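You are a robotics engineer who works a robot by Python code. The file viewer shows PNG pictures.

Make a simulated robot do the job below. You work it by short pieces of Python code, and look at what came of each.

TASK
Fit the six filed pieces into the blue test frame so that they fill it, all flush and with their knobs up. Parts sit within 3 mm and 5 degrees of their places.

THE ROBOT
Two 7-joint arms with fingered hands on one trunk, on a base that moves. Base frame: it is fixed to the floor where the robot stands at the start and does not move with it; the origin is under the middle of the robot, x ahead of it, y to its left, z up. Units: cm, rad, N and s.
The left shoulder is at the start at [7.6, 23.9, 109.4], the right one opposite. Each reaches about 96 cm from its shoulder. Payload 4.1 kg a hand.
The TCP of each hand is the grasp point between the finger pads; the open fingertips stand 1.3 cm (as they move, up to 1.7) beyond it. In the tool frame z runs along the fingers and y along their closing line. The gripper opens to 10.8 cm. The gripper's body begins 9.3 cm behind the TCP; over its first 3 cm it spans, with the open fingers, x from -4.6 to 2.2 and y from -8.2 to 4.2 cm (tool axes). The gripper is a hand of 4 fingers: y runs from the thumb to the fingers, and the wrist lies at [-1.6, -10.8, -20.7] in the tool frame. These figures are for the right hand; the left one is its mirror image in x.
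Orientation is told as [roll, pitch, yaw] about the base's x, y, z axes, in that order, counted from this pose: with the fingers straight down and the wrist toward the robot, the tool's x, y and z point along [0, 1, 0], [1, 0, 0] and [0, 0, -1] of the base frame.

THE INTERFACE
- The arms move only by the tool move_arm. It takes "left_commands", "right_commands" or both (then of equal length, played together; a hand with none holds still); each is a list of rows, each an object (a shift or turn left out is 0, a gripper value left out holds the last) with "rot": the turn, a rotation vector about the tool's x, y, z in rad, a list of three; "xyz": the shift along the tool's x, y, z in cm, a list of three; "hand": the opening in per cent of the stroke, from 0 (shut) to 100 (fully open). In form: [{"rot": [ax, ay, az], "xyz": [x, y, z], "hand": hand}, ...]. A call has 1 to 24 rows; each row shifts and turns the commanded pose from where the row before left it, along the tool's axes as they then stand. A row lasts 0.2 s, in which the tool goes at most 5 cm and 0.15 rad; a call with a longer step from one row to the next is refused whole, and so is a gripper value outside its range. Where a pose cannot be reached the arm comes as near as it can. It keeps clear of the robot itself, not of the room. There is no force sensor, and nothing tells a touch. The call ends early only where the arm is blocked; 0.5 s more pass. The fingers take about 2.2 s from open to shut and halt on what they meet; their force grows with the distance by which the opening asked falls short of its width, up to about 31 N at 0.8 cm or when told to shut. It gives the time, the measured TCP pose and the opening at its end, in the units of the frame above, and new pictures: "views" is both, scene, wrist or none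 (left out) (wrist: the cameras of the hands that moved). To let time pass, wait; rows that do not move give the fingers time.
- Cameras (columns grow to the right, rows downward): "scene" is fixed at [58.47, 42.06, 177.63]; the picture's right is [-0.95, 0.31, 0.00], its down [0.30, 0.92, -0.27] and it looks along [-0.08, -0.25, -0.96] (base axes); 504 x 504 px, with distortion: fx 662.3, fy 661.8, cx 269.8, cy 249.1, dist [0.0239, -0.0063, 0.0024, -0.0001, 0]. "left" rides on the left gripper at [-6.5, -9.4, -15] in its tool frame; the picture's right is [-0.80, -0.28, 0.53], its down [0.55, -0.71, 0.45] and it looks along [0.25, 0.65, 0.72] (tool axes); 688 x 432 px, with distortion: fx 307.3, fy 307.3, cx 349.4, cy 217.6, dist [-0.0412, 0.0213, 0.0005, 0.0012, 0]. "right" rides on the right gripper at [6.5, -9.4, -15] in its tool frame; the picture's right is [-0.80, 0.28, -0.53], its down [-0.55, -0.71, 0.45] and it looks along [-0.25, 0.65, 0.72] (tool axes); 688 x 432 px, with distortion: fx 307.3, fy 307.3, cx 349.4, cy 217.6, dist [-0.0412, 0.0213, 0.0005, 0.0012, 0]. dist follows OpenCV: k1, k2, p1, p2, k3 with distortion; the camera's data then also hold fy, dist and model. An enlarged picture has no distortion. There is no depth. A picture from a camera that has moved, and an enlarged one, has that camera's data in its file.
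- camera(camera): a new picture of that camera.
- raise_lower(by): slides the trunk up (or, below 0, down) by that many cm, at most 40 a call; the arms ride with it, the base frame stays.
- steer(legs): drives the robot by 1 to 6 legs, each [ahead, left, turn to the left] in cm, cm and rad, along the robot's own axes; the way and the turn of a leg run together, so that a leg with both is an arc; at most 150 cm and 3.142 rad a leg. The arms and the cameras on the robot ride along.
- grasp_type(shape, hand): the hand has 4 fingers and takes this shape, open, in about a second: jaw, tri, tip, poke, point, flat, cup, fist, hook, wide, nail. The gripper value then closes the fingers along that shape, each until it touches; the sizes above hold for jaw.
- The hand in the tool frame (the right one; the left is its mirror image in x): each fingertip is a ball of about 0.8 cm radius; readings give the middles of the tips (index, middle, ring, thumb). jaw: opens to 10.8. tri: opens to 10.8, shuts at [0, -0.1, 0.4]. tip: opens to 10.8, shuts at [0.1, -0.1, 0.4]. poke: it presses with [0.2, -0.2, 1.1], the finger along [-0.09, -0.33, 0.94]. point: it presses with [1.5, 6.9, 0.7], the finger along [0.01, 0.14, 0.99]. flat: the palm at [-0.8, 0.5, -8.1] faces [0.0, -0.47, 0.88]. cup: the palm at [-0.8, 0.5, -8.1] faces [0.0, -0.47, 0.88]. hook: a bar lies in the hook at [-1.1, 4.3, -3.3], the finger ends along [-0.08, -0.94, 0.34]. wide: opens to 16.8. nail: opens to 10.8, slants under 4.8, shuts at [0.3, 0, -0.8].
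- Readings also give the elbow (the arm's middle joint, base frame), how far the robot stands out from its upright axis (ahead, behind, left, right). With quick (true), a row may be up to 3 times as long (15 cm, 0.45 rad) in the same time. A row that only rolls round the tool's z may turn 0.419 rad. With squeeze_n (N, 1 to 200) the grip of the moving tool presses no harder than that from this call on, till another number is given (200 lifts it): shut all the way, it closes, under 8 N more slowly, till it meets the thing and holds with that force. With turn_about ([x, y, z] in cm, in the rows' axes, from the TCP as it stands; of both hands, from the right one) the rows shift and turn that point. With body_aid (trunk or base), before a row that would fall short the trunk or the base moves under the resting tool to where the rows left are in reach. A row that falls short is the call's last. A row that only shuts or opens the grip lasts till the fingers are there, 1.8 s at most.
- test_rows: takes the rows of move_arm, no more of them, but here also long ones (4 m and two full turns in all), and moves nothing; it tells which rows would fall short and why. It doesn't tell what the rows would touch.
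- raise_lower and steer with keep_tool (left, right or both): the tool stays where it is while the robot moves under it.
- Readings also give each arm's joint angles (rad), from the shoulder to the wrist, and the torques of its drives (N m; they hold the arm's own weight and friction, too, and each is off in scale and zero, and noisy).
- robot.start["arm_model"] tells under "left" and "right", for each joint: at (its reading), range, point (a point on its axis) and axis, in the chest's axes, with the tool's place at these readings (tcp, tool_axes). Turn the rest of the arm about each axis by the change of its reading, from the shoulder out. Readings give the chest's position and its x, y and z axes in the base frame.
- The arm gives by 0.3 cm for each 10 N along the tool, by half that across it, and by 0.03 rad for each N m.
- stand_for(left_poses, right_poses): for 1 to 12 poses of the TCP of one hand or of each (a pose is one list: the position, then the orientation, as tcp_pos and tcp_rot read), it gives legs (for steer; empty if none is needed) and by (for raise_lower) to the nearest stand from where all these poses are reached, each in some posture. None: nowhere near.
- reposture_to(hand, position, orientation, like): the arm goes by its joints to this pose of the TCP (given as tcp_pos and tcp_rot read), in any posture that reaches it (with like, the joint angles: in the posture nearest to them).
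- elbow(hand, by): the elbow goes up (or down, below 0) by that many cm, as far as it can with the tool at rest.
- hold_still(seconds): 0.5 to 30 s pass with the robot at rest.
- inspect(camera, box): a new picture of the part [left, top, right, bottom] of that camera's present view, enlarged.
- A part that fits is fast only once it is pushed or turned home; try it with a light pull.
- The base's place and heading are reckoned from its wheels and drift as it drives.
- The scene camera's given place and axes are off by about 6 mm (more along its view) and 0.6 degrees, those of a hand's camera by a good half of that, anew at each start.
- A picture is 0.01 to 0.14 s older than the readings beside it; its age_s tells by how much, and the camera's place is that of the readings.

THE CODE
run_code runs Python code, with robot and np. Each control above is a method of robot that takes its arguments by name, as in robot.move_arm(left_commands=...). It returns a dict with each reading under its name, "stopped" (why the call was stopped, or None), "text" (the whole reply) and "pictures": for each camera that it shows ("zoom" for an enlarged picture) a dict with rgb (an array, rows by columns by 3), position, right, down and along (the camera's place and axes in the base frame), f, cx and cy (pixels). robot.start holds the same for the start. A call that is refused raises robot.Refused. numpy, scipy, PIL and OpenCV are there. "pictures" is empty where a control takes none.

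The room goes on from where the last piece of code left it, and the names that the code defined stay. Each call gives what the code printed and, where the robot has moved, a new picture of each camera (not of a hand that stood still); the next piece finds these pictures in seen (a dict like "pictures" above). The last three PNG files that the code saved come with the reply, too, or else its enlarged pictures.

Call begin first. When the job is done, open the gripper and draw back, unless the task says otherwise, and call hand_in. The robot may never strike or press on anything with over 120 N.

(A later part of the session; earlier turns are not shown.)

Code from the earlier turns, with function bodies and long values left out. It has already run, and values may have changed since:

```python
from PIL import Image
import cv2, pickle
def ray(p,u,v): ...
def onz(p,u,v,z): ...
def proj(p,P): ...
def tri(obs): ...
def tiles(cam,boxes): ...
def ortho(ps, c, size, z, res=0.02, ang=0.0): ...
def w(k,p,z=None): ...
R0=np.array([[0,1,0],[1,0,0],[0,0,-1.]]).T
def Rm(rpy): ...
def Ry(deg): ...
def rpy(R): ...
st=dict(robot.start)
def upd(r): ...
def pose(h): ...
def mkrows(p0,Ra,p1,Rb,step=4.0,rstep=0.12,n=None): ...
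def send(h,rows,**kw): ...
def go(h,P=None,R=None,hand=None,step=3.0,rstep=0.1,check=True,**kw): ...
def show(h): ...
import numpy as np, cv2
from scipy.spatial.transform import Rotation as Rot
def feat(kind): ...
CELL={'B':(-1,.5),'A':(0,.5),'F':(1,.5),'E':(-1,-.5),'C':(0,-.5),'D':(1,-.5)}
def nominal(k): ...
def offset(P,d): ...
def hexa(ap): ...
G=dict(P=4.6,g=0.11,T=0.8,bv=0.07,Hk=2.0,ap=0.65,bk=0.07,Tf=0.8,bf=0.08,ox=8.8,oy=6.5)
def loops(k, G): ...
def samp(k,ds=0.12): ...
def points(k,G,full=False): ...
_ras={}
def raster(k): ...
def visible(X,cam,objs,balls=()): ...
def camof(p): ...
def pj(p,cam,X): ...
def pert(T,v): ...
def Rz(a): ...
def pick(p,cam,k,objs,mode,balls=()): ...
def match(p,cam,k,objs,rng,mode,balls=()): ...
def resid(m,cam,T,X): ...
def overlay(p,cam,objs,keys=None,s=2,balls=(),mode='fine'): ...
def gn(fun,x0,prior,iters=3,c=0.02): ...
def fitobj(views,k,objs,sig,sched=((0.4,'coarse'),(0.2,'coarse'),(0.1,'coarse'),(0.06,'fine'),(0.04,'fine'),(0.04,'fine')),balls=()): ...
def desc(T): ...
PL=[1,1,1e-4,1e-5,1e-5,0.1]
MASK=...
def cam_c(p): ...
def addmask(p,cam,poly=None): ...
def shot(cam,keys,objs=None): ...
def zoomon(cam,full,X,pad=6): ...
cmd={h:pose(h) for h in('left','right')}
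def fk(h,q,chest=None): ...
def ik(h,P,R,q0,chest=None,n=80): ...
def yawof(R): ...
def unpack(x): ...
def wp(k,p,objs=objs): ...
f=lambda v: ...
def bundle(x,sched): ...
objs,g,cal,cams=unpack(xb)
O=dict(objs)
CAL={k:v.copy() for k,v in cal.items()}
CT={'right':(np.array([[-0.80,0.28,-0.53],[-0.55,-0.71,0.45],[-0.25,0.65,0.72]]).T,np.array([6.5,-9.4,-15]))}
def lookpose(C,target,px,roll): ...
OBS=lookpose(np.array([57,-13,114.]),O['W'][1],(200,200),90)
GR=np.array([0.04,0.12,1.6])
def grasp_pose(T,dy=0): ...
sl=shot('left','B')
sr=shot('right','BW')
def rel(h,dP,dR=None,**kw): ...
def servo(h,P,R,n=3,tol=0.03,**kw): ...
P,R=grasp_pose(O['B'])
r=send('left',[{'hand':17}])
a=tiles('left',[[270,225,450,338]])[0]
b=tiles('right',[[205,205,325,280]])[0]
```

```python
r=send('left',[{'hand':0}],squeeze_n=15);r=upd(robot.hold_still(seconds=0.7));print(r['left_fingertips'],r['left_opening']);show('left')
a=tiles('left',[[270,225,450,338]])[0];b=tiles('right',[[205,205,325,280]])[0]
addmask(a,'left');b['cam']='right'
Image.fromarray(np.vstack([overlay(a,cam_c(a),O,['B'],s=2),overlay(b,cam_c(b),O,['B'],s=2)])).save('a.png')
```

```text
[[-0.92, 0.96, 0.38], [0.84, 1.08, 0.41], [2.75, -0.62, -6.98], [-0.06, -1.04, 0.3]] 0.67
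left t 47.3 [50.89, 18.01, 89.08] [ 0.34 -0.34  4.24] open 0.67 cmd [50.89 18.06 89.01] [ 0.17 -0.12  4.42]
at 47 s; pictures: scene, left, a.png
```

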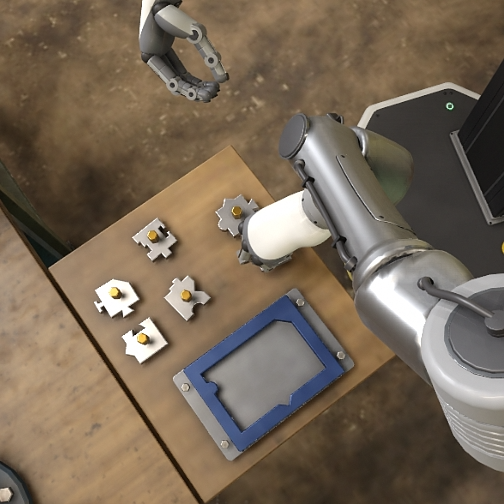

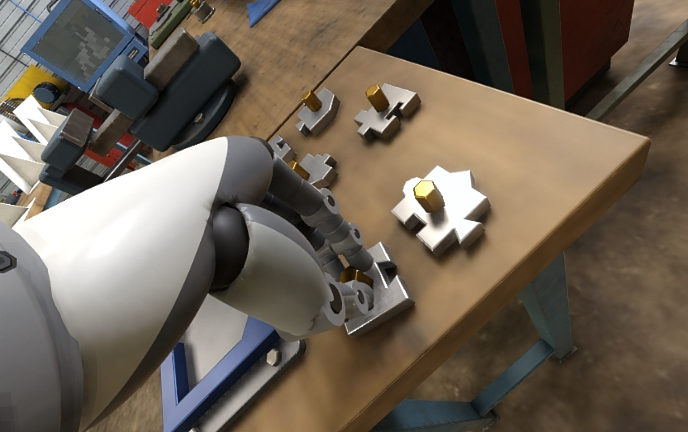

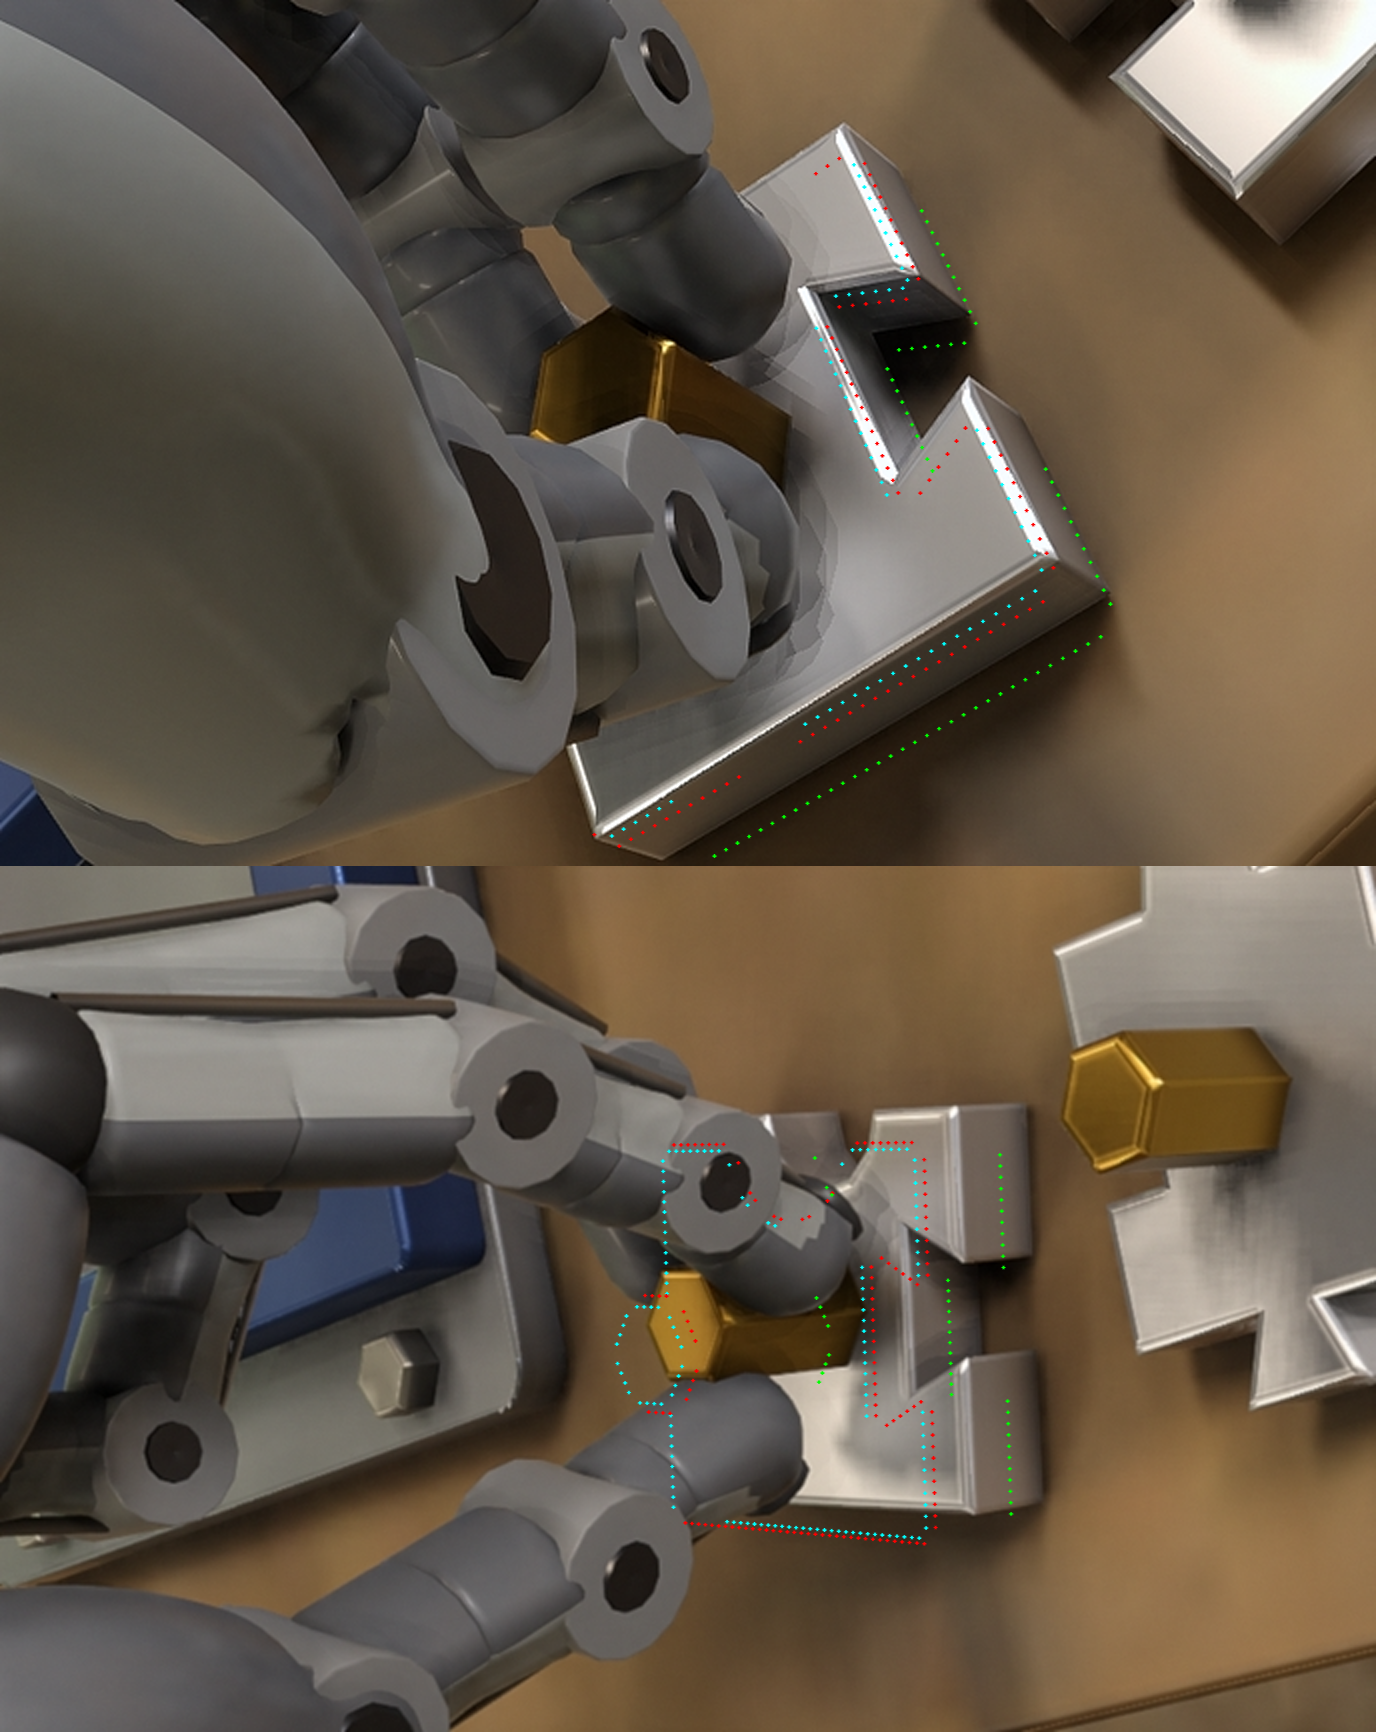

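```python
MG=np.array([(0,222),(230,132),(277,142),(338,190),(359,225),(365,242),(375,260),(373,270),(365,274),(354,268),(340,273),(340,280),(354,278),(370,283),(376,296),(374,308),(368,315),(346,323.5),(339,328),(300,345),(268,342),(212,298),(130,388),(62,432),(0,432)],float)
MOPEN=MASK['left'].copy()
MASK['right']=np.array([(330,255),(365,190),(395,157),(440,122),(490,118),(688,178),(688,432),(635,432),(508,300),(410,340),(325,320),(325,288),(345,270)],float)
def handballs():
    p,R=pose('left');ft=np.array(st['left_fingertips']);B=[]
    def chain(pts,r0,r1):
        pts=np.array(pts)
        for i in range(len(pts)-1):
            for s in np.linspace(0,1,5): B.append((p+R@(pts[i]*(1-s)+pts[i+1]*s),r0+(r1-r0)*(i+s)/(len(pts)-1)))
    for f in ft[:2]: chain([f,[f[0]*1.1,f[1]+1.3,-1.8],[f[0]*1.1,f[1]+2.7,-4.6],[f[0]*1.1,3.5,-10]],1.05,1.6)
    f=ft[3];chain([f,[f[0],f[1]-1.7,-2.2],[0,-4,-5.5],[0,-4,-10]],1.05,2.2)
    chain([ft[2],[3,2.5,-6],[3,3,-10]],1.2,1.5);chain([[1,0,-11.5],[1.6,-10.8,-20.7]],4.5,5)
    return B
def measure(k,Tin,static,cams=('left','right'),sig=(.3,.3,.3,.05,.05,.08),sched=((0.6,'coarse'),(0.4,'coarse'),(0.25,'coarse'),(0.15,'coarse'),(0.08,'fine'),(0.05,'fine'),(0.04,'fine'),(0.04,'fine')),held=True,draw=True,T0=None):
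    MASK['left']=MG if held else MOPEN
    p,R=pose('left');objs={j:O[j] for j in O}
    if T0 is None: T0=(R@Tin[0],p+R@Tin[1])
    objs[k]=T0;V=[];hb=handballs()
    for c in cams:
        full=addmask(robot.camera(camera=c)['pictures'][c],c);c0=cam_c(full);zs=[]
        if c=='right' and RC.get('pos') is not None and np.linalg.norm(RC['pos']-full['position'])<0.3: c0=RC['cam']
        for j in [k]+list(static):
            if len(pick(full,c0,j,objs,'coarse',hb if c!='left' else ())[0])<10: continue
            X=points(j,G)@objs[j][0].T+objs[j][1];idx=pick(full,c0,j,objs,'fine',hb if c!='left' else ())[0]
            z=zoomon(c,full,X[idx],pad=8)
            if z: zs.append((j,z))
        V.append((c,c0,zs,hb if c!='left' else (),full))
    XS={j:points(j,G) for j in objs};x=np.zeros(6+6*len(V))
    ps=np.r_[sig,np.concatenate([[1e-3]*3+[1e-5]*3 if v[0]=='scene' else [.12,.12,.12,.005,.005,.005] for v in V])]
    for rng,mode in sched:
        objs[k]=pert(T0,x[:6]);ms=[]
        for i,(c,c0,zs,b,_) in enumerate(V):
            cam=pert(c0,x[6+6*i:12+6*i])
            ms+=[(m,i) for m in [match(z,cam,j,objs,rng,mode,b) for j,z in zs] if m]
        w=np.concatenate([m['w']*np.minimum(1,m['sc']/30) for m,_ in ms])
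        def fun(y):
            cs=[pert(v[1],y[6+6*i:12+6*i]) for i,v in enumerate(V)];T=pert(T0,y[:6])
            return np.concatenate([resid(m,cs[i],T if m['k']==k else objs[m['k']],XS[m['k']]) for m,i in ms]),w
        x,r,H=gn(fun,x,(np.zeros(len(x)),ps),3,max(0.015,rng/4))
    T=pert(T0,x[:6]);objs[k]=T;ims=[]
    for i,(c,c0,zs,b,full) in enumerate(V):
        cam=pert(c0,x[6+6*i:12+6*i])
        if c=='right': RC.update(pos=full['position'],cam=cam)
        if c=='left': RC['left']=cam;RC['leftraw']=cam_c(full)
        if draw and c!='scene' and len(zs):
            row=[overlay(z,cam,objs,[j] if n==0 else [k]+list(static),1,b) for n,(j,z) in enumerate(zs[:2])]
            ims.append(np.hstack((row*2)[:2]))
    if ims: Image.fromarray(np.vstack(ims)).save('m.png')
    print('fit',len(r),np.median(abs(r)).round(4),'sd',np.sqrt(np.diag(np.linalg.inv(H)))[:6].round(3),'cam corr',x[6:].round(3))
    RC['V']=V
    return T
RC={}
def cellT(k,h=0.0,d=(0,0)):
    Rw,tw=O['W'];return Rw,tw+Rw@np.array([CELL[k][0]*G['P']+d[0],CELL[k][1]*G['P']+d[1],h])
def err(k,T):
    Rw,tw=cellT(k);e=Rw.T@(T[1]-tw);a=Rot.from_matrix(Rw.T@T[0]).as_rotvec(degrees=True)
    print(k,'off its cell (a,b,up)',e.round(3),'deg',a.round(2));return e,a
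def inhand(T):
    p,R=pose('left');return R.T@T[0],R.T@(T[1]-p)
def carry(Tin,Tt,**kw):
    R=Tt[0]@Tin[0].T;return go('left',Tt[1]-R@Tin[1],R,**kw)
Tin=inhand(O['B']);Tin=(Tin[0],Tin[1]+[0,0.15,0])
rel('left',[0,0,1.0],step=0.5);rel('left',[0,0,4],step=1.5);print(st['left_fingertips'],st['left_opening'])
T=measure('B',Tin,'AW');Tin=inhand(T);print(desc(T),Tin[1])
```

```text
[[-1.0, 0.84, 0.4], [1.07, 1.03, 0.42], [2.8, -0.45, -7.1], [-0.04, -0.78, 0.22]] 0.57
fit 1795 0.0161 sd [0.016 0.028 0.037 0.017 0.014 0.012] cam corr [ 0.108 -0.056 -0.05   0.001 -0.     0.    -0.202  0.063 -0.023 -0.001 -0.003 -0.   ]
[51.129 18.249 92.551] rpy [-0.29 -0.12  6.9 ] [0.11555281 0.22935487 1.49111113]
at 49 s; pictures: scene, left, m.png
```

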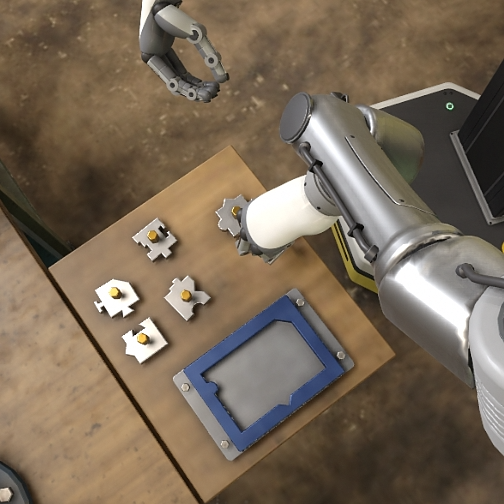

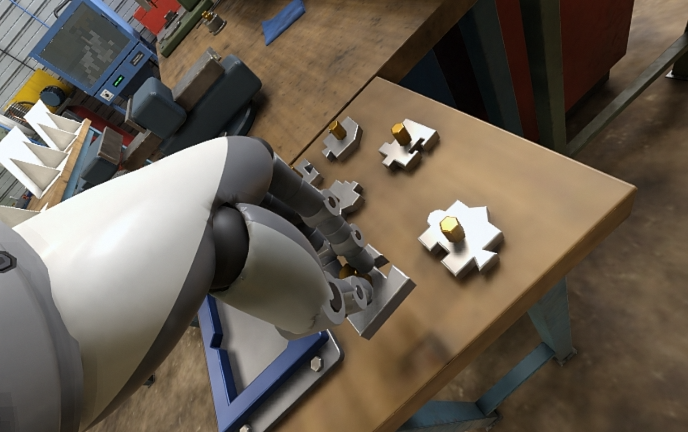

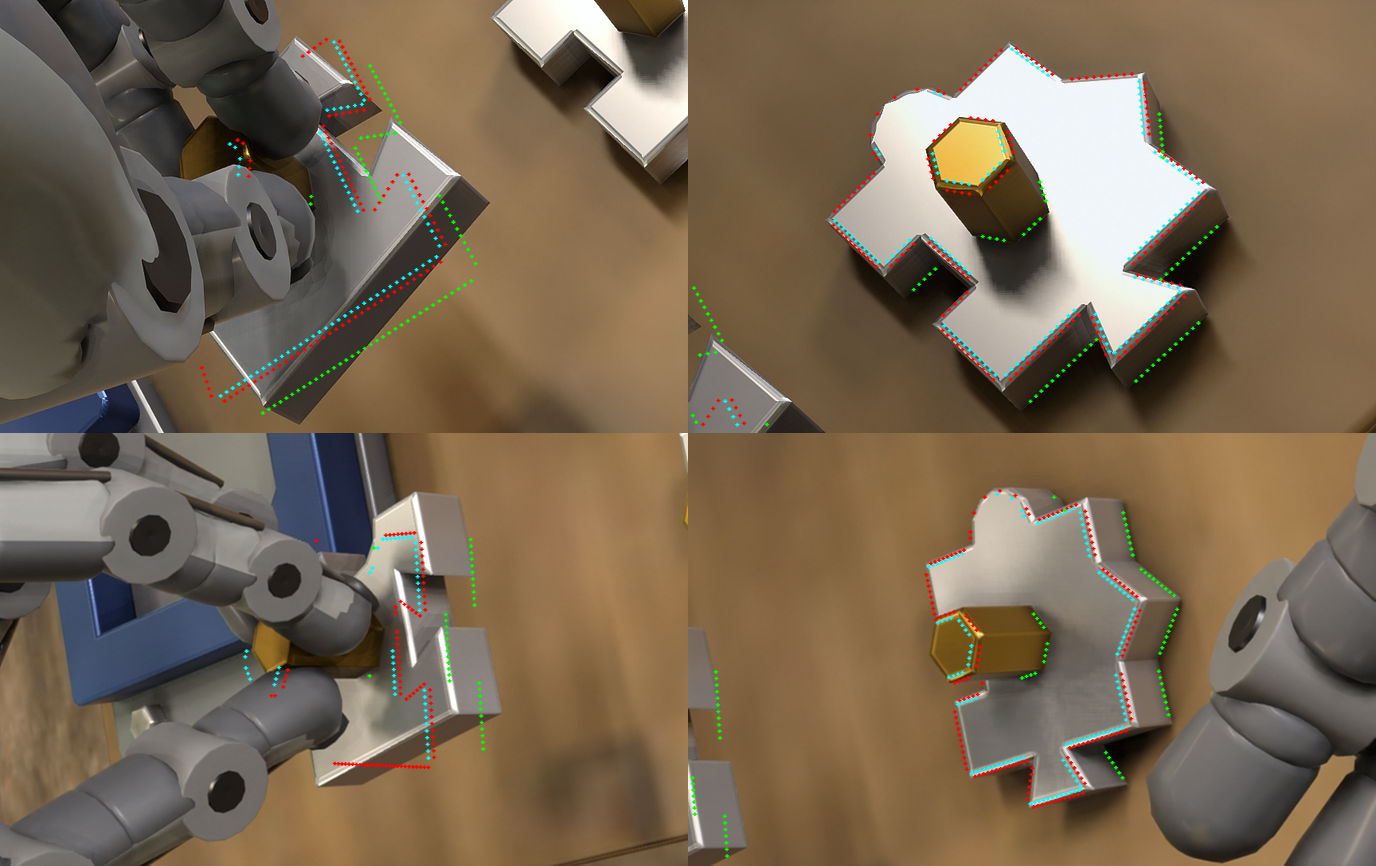

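```python
def search(k,T0,yaws=range(-45,46,10)):
    V=RC['V'];views=[]
    for c,c0,zs,b,full in V:
        cam=RC['left'] if c=='left' else RC['cam']
        if zs and zs[0][0]==k: views.append((zs[0][1],cam,b))
    best=[];X=points(k,G)
    for y in yaws:
        Ts=(T0[0]@Rz(y),T0[1]);x=np.zeros(6)
        for rng,mode in [(0.5,'coarse'),(0.3,'coarse'),(0.2,'coarse'),(0.1,'coarse'),(0.06,'fine')]:
            objs={k:pert(Ts,x)};ms=[(m,cam) for m,cam in [(match(p,cam,k,objs,rng,mode,b),cam) for p,cam,b in views] if m]
            w=np.concatenate([m['w'] for m,_ in ms])
            x,r,H=gn(lambda v:(np.concatenate([resid(m,cam,pert(Ts,v),X) for m,cam in ms]),w),x,(np.zeros(6),np.array([.3,.3,.3,.08,.08,.15])),3,max(0.015,rng/4))
        best.append((float((w*w*(abs(r)<0.03)).sum()),y,pert(Ts,x)))
    best.sort(key=lambda z:-z[0]);print([(round(b[0]),b[1]) for b in best]);return best[0][2]
T=search('B',T);print(desc(T))
T=measure('B',None,'AW',T0=T);Tin=inhand(T);print(desc(T),Tin[1])
r=upd(robot.hold_still(seconds=3));print(r['left_fingertips'],r['left_opening'])
T=measure('B',Tin,'AW');Tin=inhand(T);print(desc(T),Tin[1])
```

```text
[(198, 25), (184, 15), (170, 5), (47, 35), (37, -15), (34, -25), (34, -45), (32, -5), (31, 45), (28, -35)]
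[51.305 18.236 92.403] rpy [ 1.7   5.61 26.17]
fit 2121 0.0134 sd [0.015 0.015 0.023 0.009 0.006 0.005] cam corr [ 0.115 -0.063 -0.043  0.001 -0.001  0.001 -0.082  0.045 -0.029  0.001  0.002  0.   ]
[51.294 18.226 92.432] rpy [ 1.51  5.56 26.15] [0.07918451 0.39224368 1.6107699 ]
[[-1.0, 0.84, 0.4], [1.07, 1.03, 0.42], [2.8, -0.45, -7.1], [-0.04, -0.78, 0.22]] 0.58
fit 2113 0.0136 sd [0.015 0.017 0.024 0.009 0.006 0.005] cam corr [ 0.063 -0.046 -0.053  0.001  0.001  0.    -0.118  0.071  0.038  0.002  0.002 -0.   ]
[51.296 18.214 92.437] rpy [ 0.98  4.78 25.95] [0.05497132 0.39250089 1.56588462]
at 52 s; pictures: scene, m.png
```

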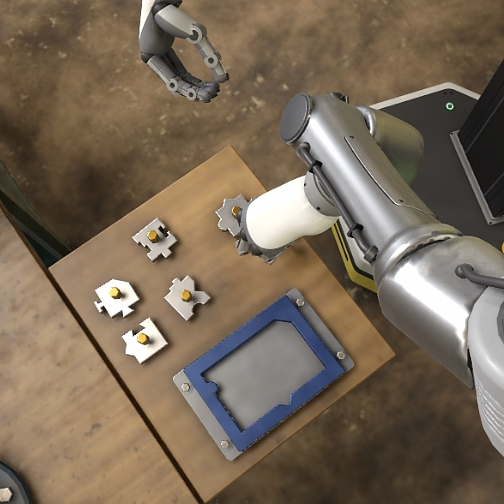

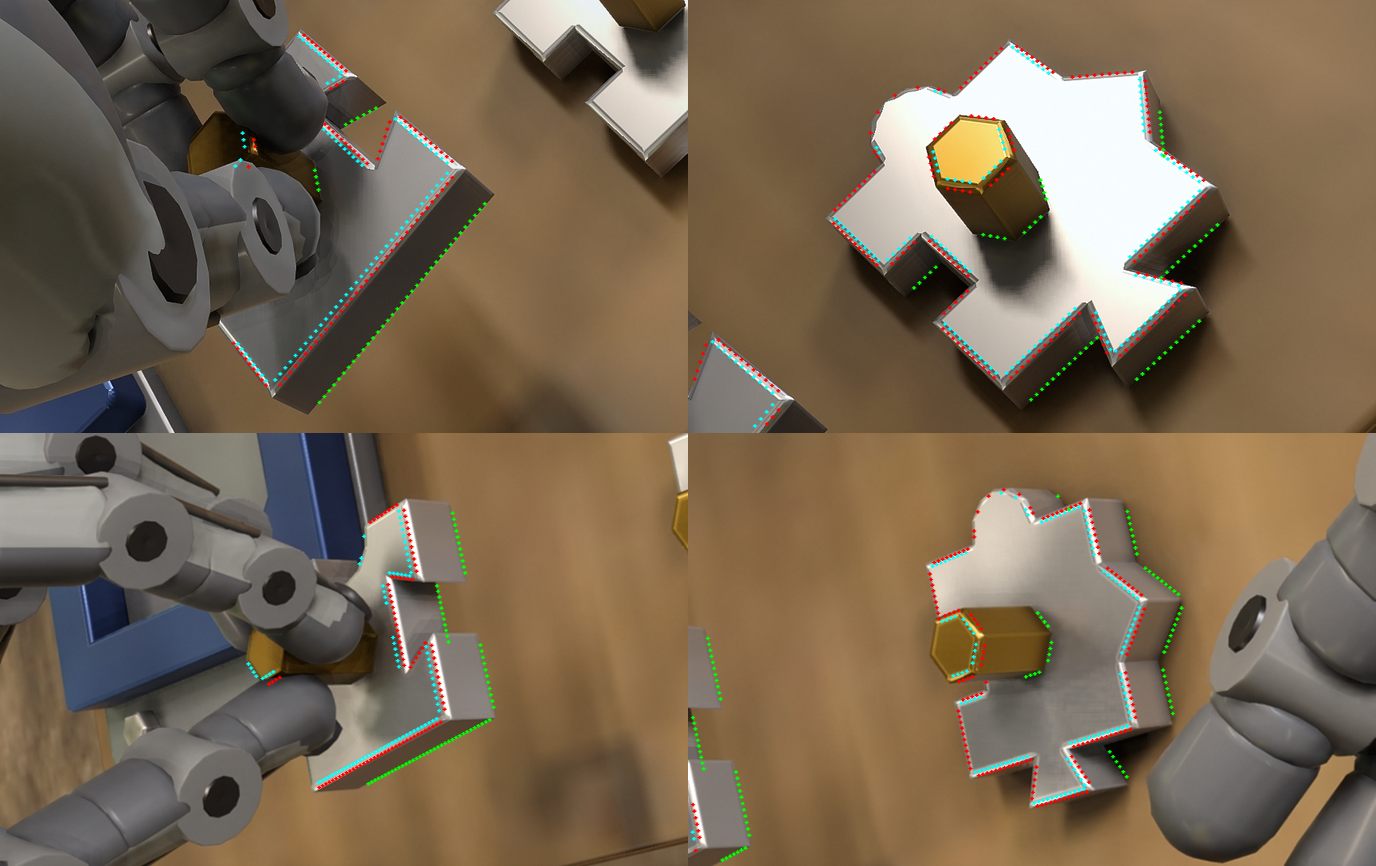

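```python
carry(Tin,cellT('B',4.5),step=2,rstep=0.06);carry(Tin,cellT('B',2.0),step=1);upd(robot.hold_still(seconds=0.5));show('left');print(st['left_fingertips'],st['left_joint angles'])
T=measure('B',Tin,'W');Tin=inhand(T);e,a=err('B',T);print(Tin[1])
```

```text
left t 57.0 [51.54, 34.56, 91.83] [ 0.97 -5.16 -3.09] open 0.59 cmd [51.67 34.52 91.78] [ 1.2  -5.15 -3.05]
[[-1.0, 0.84, 0.4], [1.07, 1.03, 0.42], [2.8, -0.45, -7.1], [-0.07, -0.87, 0.2]] [1.552, 1.468, -2.023, 2.208, -2.684, 0.742, -1.499]
fit 1659 0.0172 sd [0.013 0.016 0.02  0.008 0.006 0.005] cam corr [ 0.038 -0.036 -0.002  0.001 -0.    -0.     0.012  0.003  0.022  0.    -0.     0.001]
B off its cell (a,b,up) [-0.109  0.037  1.998] deg [ 0.01 -0.5   0.82]
[0.02481583 0.40848081 1.62325512]
at 57 s; pictures: scene, left, m.png
```

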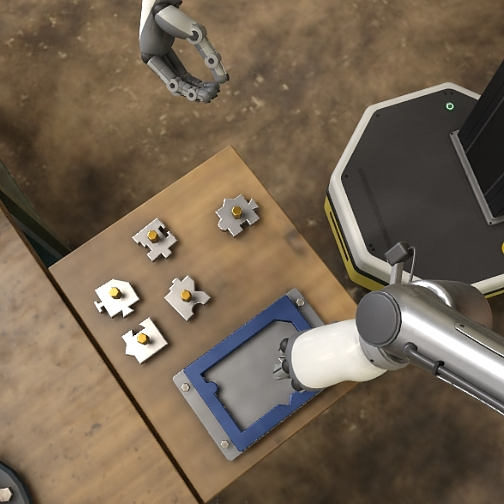

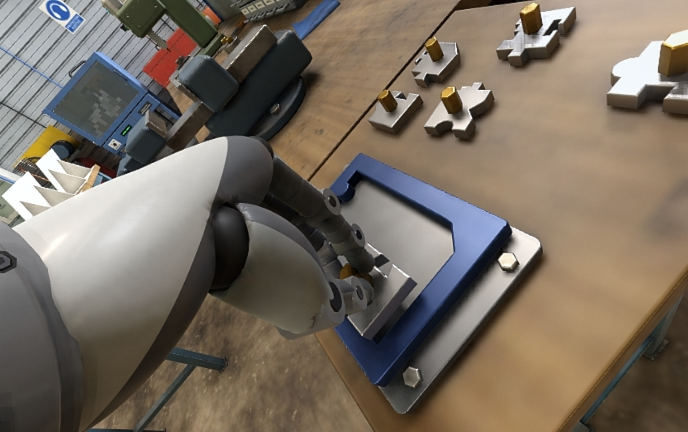

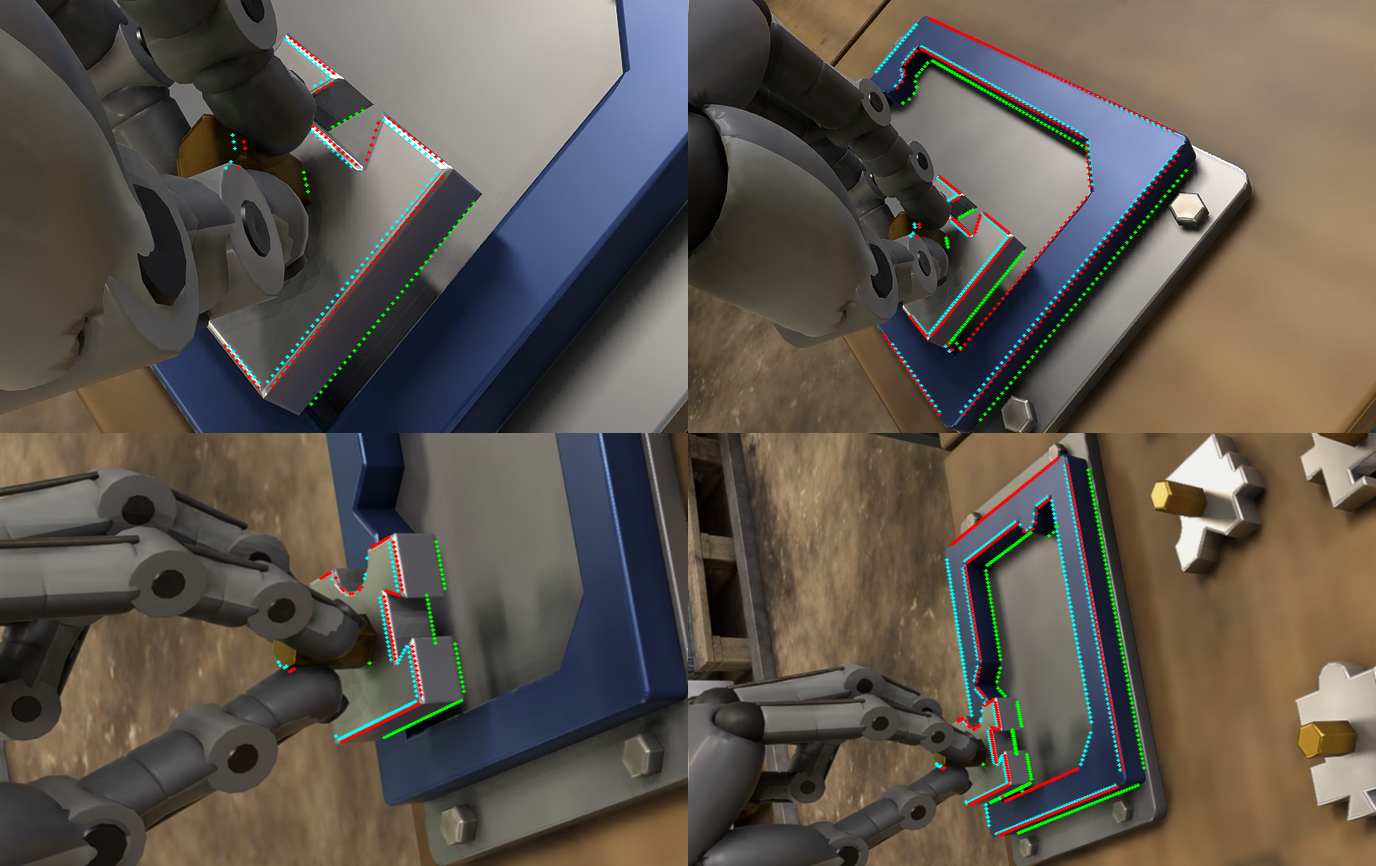

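```python
def adjust(T,Tt,**kw):
    D=Tt[0]@T[0].T;p0,Ra=cmd['left'];kw.setdefault('step',0.4)
    r=go('left',Tt[1]+D@(p0-T[1]),D@Ra,**kw);return r
def chk(k,static='W',**kw):
    global T,Tin
    upd(robot.hold_still(seconds=0.5))
    T=measure(k,Tin,static,**kw);Tin=inhand(T);e,a=err(k,T);print('   in hand',Tin[1].round(2),np.degrees(Rot.from_matrix(R0@Tin[0]).as_rotvec()).round(1),'tcp',st['left_tcp_pos'],'open',st['left_opening']);return e,a
FINE=((0.25,'coarse'),(0.15,'coarse'),(0.08,'fine'),(0.05,'fine'),(0.04,'fine'),(0.04,'fine'))
adjust(T,cellT('B',1.5,(0.15,-0.15)));chk('B',sched=FINE)
adjust(T,cellT('B',0.4,(0.15,-0.15)));chk('B',sched=FINE)
```

```text
fit 1635 0.0168 sd [0.014 0.016 0.02  0.008 0.006 0.005] cam corr [ 0.053  0.068 -0.071 -0.001  0.     0.001  0.004  0.014  0.011  0.    -0.     0.001]
B off its cell (a,b,up) [ 0.246 -0.104  1.511] deg [ 0.18 -0.21  0.14]
   in hand [0.07 0.36 1.73] [ 0.1  4.7 22.5] tcp [51.97, 34.49, 91.46] open 0.59
fit 1586 0.0214 sd [0.016 0.013 0.023 0.009 0.006 0.005] cam corr [ 0.075 -0.012 -0.103 -0.     0.002  0.001 -0.012 -0.008  0.054 -0.    -0.     0.001]
B off its cell (a,b,up) [ 0.17  -0.292  0.308] deg [-0.18  0.76  0.29]
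   in hand [0.13 0.42 1.67] [-0.2  5.3 22.9] tcp [51.91, 34.25, 90.19] open 0.59
at 60 s; pictures: scene, left, m.png
```

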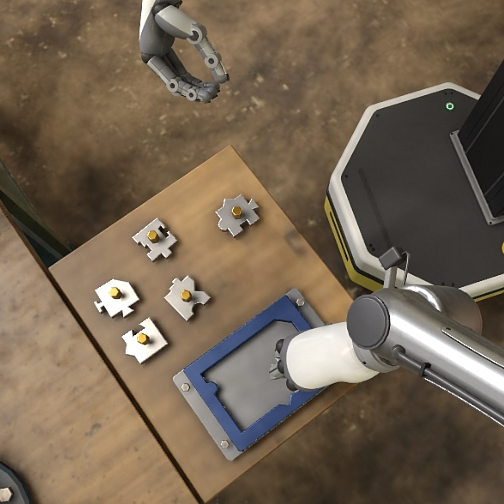

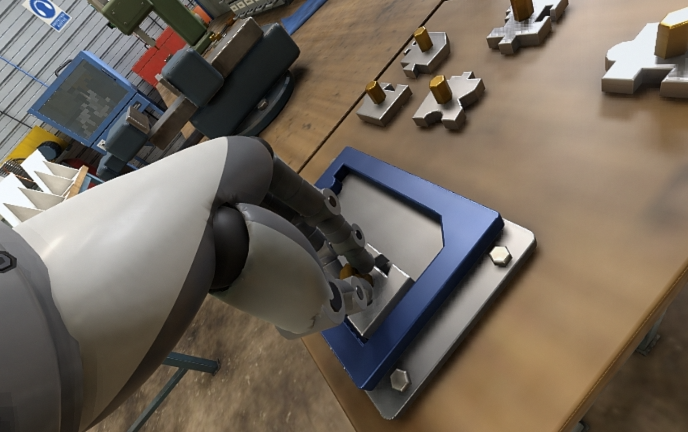

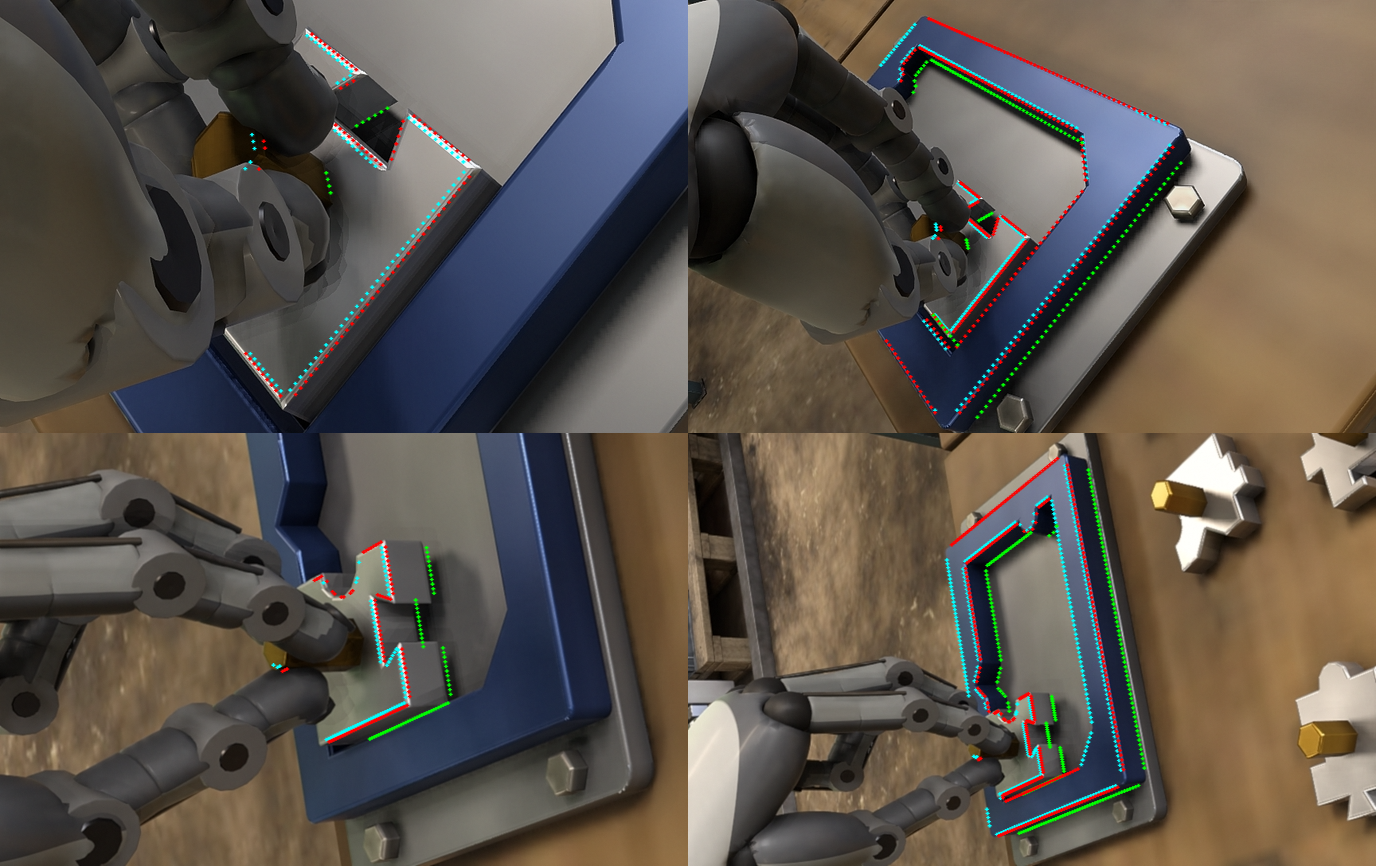

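```python
adjust(T,cellT('B',0.2,(0,0)));chk('B',sched=FINE)
adjust(T,cellT('B',0.15,(0,0)));chk('B',sched=FINE)
rel('left',[0,0,-0.001]);chk('B',sched=FINE)
rel('left',[0,0,-0.001]);chk('B',sched=FINE)
```

```text
fit 1546 0.0206 sd [0.016 0.013 0.02  0.008 0.006 0.005] cam corr [ 0.028 -0.072 -0.012 -0.002  0.003  0.001 -0.001 -0.011 -0.     0.     0.    -0.001]
B off its cell (a,b,up) [-0.031  0.068  0.313] deg [-0.26 -0.28  0.28]
   in hand [0.08 0.38 1.64] [-0.3  4.8 22.8] tcp [51.63, 34.56, 90.16] open 0.59
fit 1555 0.0208 sd [0.015 0.013 0.02  0.008 0.006 0.005] cam corr [ 0.011 -0.078 -0.042 -0.002  0.001  0.001  0.008  0.011 -0.003  0.     0.     0.001]
B off its cell (a,b,up) [-0.047 -0.118  0.17 ] deg [-0.14 -0.44  0.06]
   in hand [0.03 0.35 1.67] [-0.4  4.9 23.3] tcp [51.7, 34.42, 90.05] open 0.59
fit 1550 0.02 sd [0.015 0.013 0.02  0.008 0.006 0.005] cam corr [ 0.004 -0.085 -0.057 -0.002  0.001  0.001  0.001 -0.002 -0.014 -0.     0.    -0.   ]
B off its cell (a,b,up) [-0.04  -0.125  0.157] deg [-0.67 -0.27  0.24]
   in hand [0.03 0.36 1.69] [-1.   5.  23.5] tcp [51.7, 34.42, 90.06] open 0.59
fit 1544 0.0196 sd [0.015 0.013 0.019 0.008 0.006 0.005] cam corr [ 0.003 -0.084 -0.057 -0.002  0.001  0.001 -0.    -0.002 -0.008 -0.     0.     0.   ]
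B off its cell (a,b,up) [-0.041 -0.125  0.157] deg [-0.72 -0.24  0.27]
   in hand [0.03 0.36 1.69] [-1.   5.  23.5] tcp [51.7, 34.42, 90.06] open 0.59
at 65 s; pictures: scene, m.png
```

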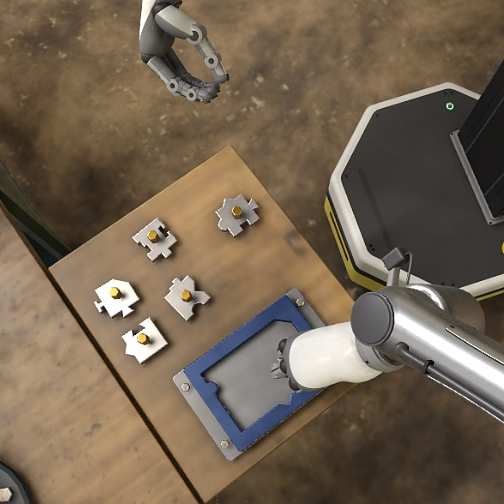

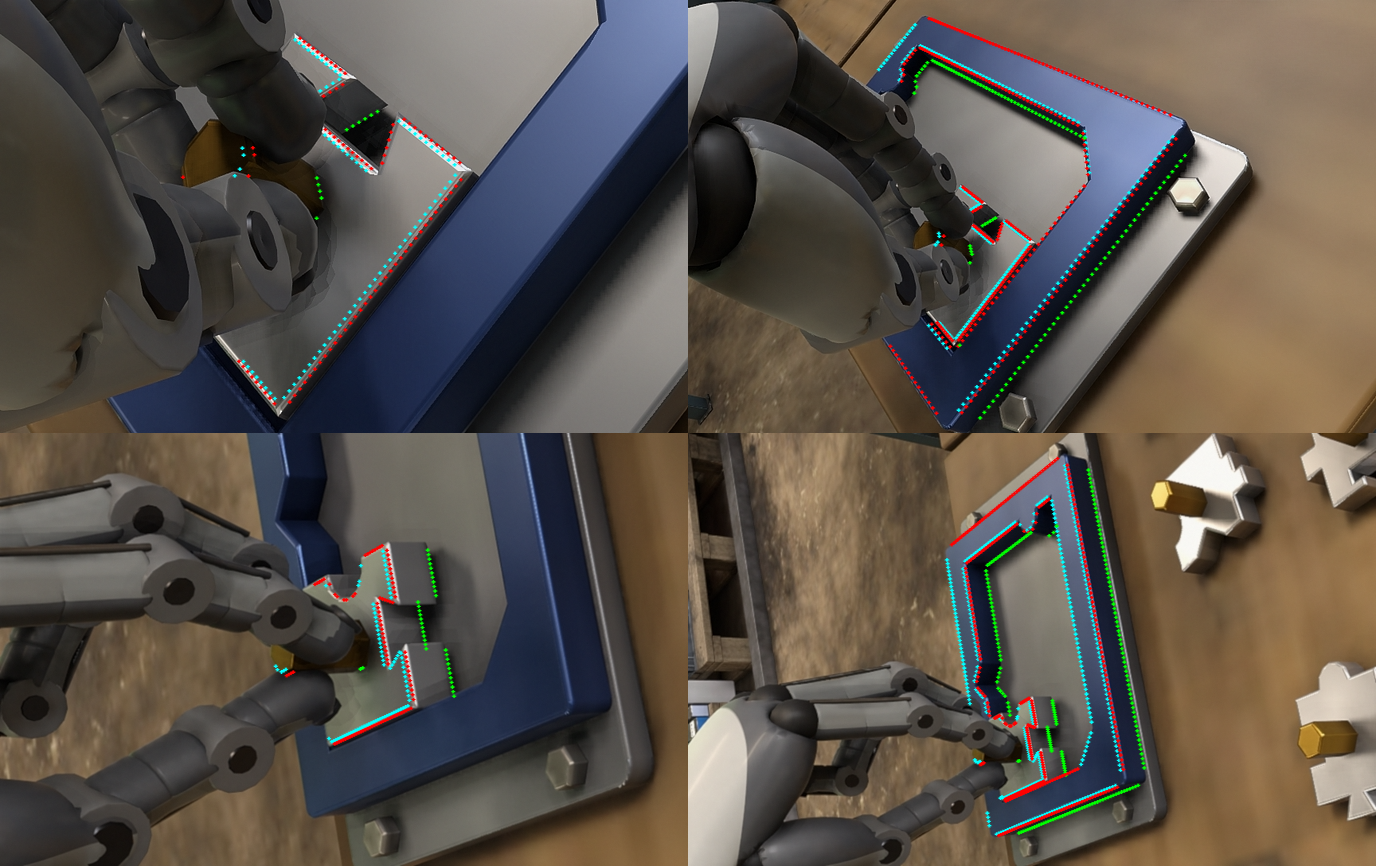

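```python
RW=O['W'][0]
def relW(d,**kw): 
    kw.setdefault('step',0.3);return rel('left',RW@np.array(d,float),**kw)
relW([0.0,0.05,-0.22]);chk('B',sched=FINE)
for hnd in (4,7,10,13):
    r=send('left',[{'hand':hnd}]);print(hnd,r['left_fingertips'],r['left_opening'])
    chk('B',sched=FINE)
```

```text
fit 1569 0.0205 sd [0.016 0.013 0.022 0.009 0.006 0.005] cam corr [ 0.024  0.01  -0.04  -0.003 -0.    -0.     0.004  0.015 -0.006 -0.    -0.     0.001]
B off its cell (a,b,up) [ 0.03  -0.026 -0.111] deg [-0.58 -0.58 -0.42]
   in hand [0.06 0.41 1.6 ] [-0.8  4.7 22.8] tcp [51.69, 34.51, 89.7] open 0.62
4 [[-1.04, 0.88, 0.37], [1.06, 0.97, 0.39], [2.8, -0.45, -7.1], [-0.07, -0.87, 0.2]] 0.72
fit 1558 0.0187 sd [0.016 0.012 0.024 0.009 0.006 0.005] cam corr [ 0.023  0.013 -0.037 -0.003 -0.    -0.    -0.002  0.01  -0.022 -0.     0.     0.   ]
B off its cell (a,b,up) [ 0.02   0.011 -0.047] deg [ 0.43 -1.29  1.19]
   in hand [0.09 0.39 1.57] [ 0.4  4.2 24.4] tcp [51.69, 34.51, 89.73] open 0.57
7 [[-1.1, 1.02, 0.58], [1.01, 1.13, 0.38], [2.8, -0.45, -7.1], [-0.09, -1.09, 0.33]] 0.66
fit 1535 0.0176 sd [0.015 0.012 0.024 0.011 0.007 0.005] cam corr [ 0.018  0.016 -0.049 -0.002 -0.    -0.     0.014  0.012 -0.032  0.     0.     0.   ]
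B off its cell (a,b,up) [-0.004 -0.007 -0.015] deg [ 0.21 -0.85  1.23]
   in hand [0.1  0.37 1.54] [ 0.1  4.6 24.4] tcp [51.69, 34.48, 89.74] open 0.75
10 [[-1.02, 1.19, 0.29], [1.06, 1.19, 0.39], [2.7, -0.8, -6.44], [0.04, -1.25, 0.23]] 1.16
fit 1480 0.0191 sd [0.015 0.013 0.019 0.007 0.006 0.005] cam corr [ 0.011  0.01  -0.048 -0.003  0.    -0.    -0.005 -0.006 -0.006 -0.     0.     0.   ]
B off its cell (a,b,up) [-0.     0.044 -0.046] deg [ 0.23 -0.32  2.47]
   in hand [0.14 0.36 1.57] [ 0.   5.1 25.7] tcp [51.68, 34.49, 89.73] open 1.14
13 [[-0.82, 1.53, 0.35], [1.03, 1.48, 0.43], [2.73, -0.82, -5.98], [0.07, -1.48, 0.33]] 1.64
fit 1471 0.0172 sd [0.015 0.013 0.02  0.008 0.006 0.005] cam corr [ 0.013  0.013 -0.05  -0.003 -0.    -0.     0.005  0.011 -0.002  0.    -0.    -0.001]
B off its cell (a,b,up) [ 0.015  0.085 -0.083] deg [-0.76 -0.94  1.3 ]
   in hand [0.19 0.37 1.59] [-0.9  4.3 24.6] tcp [51.67, 34.48, 89.72] open 1.54
at 71 s; pictures: scene, left, m.png
```

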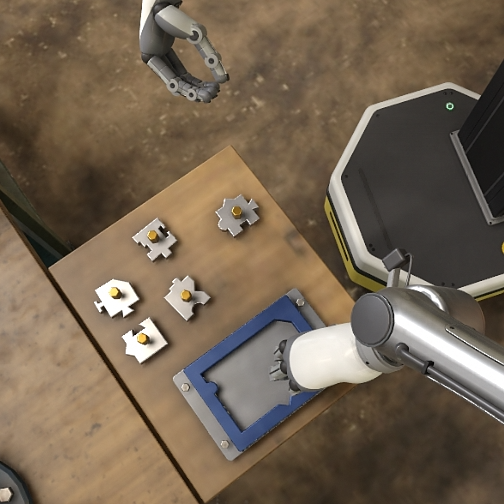

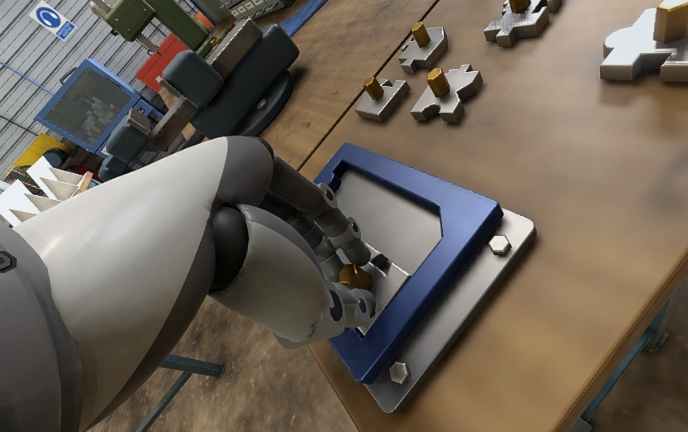

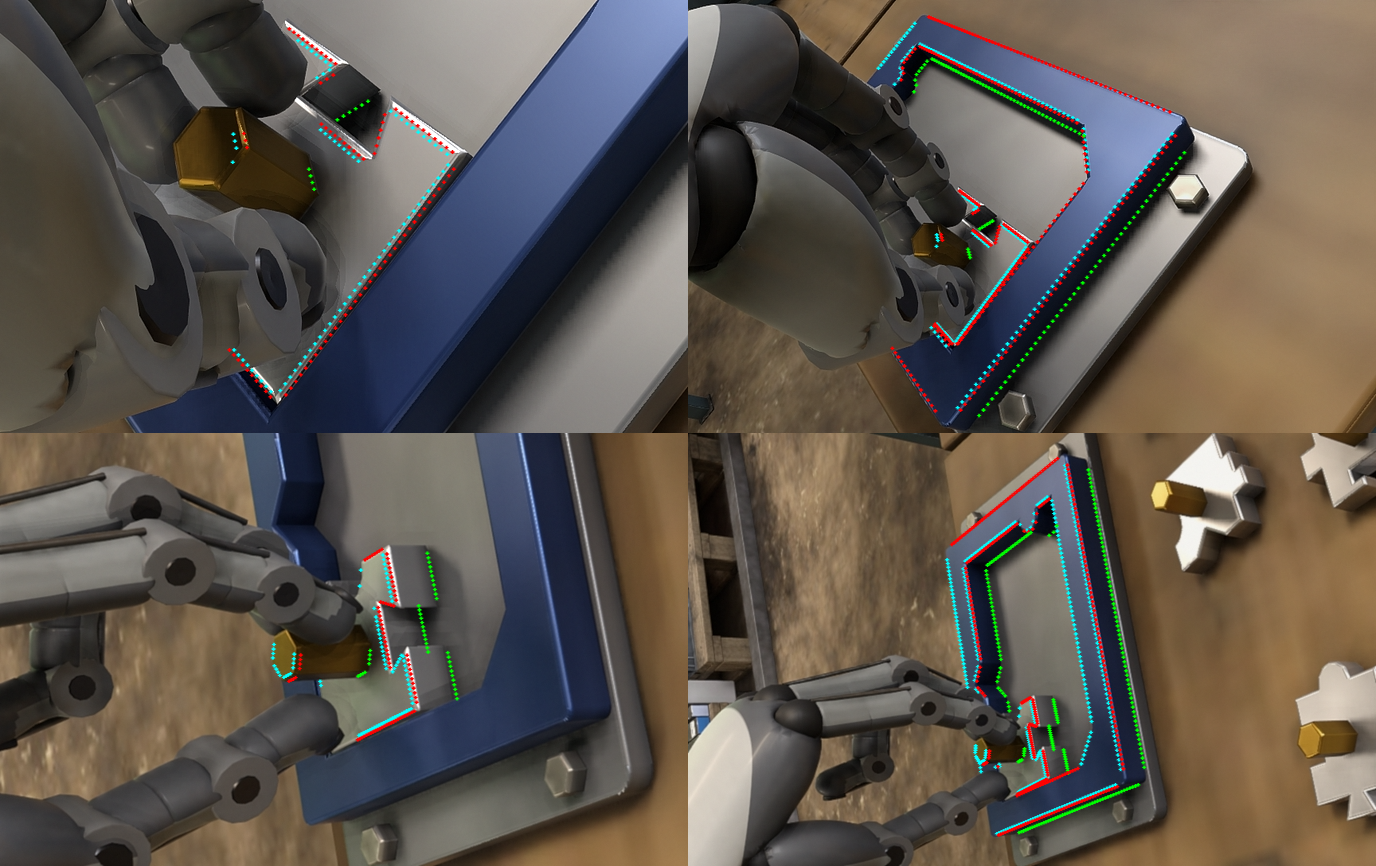

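```python
def scene_fit(keys,sched=((0.3,'coarse'),(0.2,'coarse'),(0.1,'coarse'),(0.06,'fine'),(0.04,'fine'),(0.04,'fine')),sig=PL,store=True):
    full=addmask(robot.camera(camera='scene')['pictures']['scene'],'scene');ims=[]
    for k in keys:
        z=zoomon('scene',full,points(k,G)@O[k][0].T+O[k][1]);c=cam_c(z)
        Tk,q=fitobj([(z,c)],k,O,sig,sched)
        if store:O[k]=Tk
        print(k,desc(Tk),q[:2])
        if k in PLACED: err(k,Tk)
        ims.append(overlay(z,c,{**O,k:Tk},[k],1))
    while len(ims)%3 and len(ims)>3: ims.append(0*ims[0])
    Image.fromarray(np.vstack([np.hstack(ims[i:i+3]) for i in range(0,len(ims),3)])).save('s.png')
PLACED=['B']
def setplaced(k,T):
    O[k]=(Rz(yawof(T[0])),np.r_[T[1][:2],O['W'][1][2]])
    if k not in PLACED: PLACED.append(k)
send('left',[{'hand':20}]);setplaced('B',T)
rel('left',[0,0,2.5],step=0.8);rel('left',[0,0,4],step=2)
go('left',(56,28,97),Ry(90));go('left',(56,22,97),Ry(150));print(st['left_joint angles'])
P,R=grasp_pose(O['A']);go('left',P+[0,0,6],R,hand=24);show('left');print(st['left_joint angles'],st['left_elbow'])
scene_fit('B')
```

```text
[1.518, 0.805, -1.728, 1.333, -1.208, 1.792, 0.234]
left t 83.1 [54.26, 11.91, 95.1] [   0.11    0.17 -161.8 ] open 2.6 cmd [54.23 11.89 95.08] [   0.      0.   -161.81]
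[1.41, 0.756, -1.651, 1.319, -0.894, 1.48, 0.99] [44.45, 38.19, 125.44]
B [52.222 34.565 88.253] rpy [-0.   -0.   19.93] (75, 0.0027)
B off its cell (a,b,up) [ 0.007 -0.02   0.   ] deg [-0.   -0.    1.26]
at 83 s; pictures: scene, left, s.png
```

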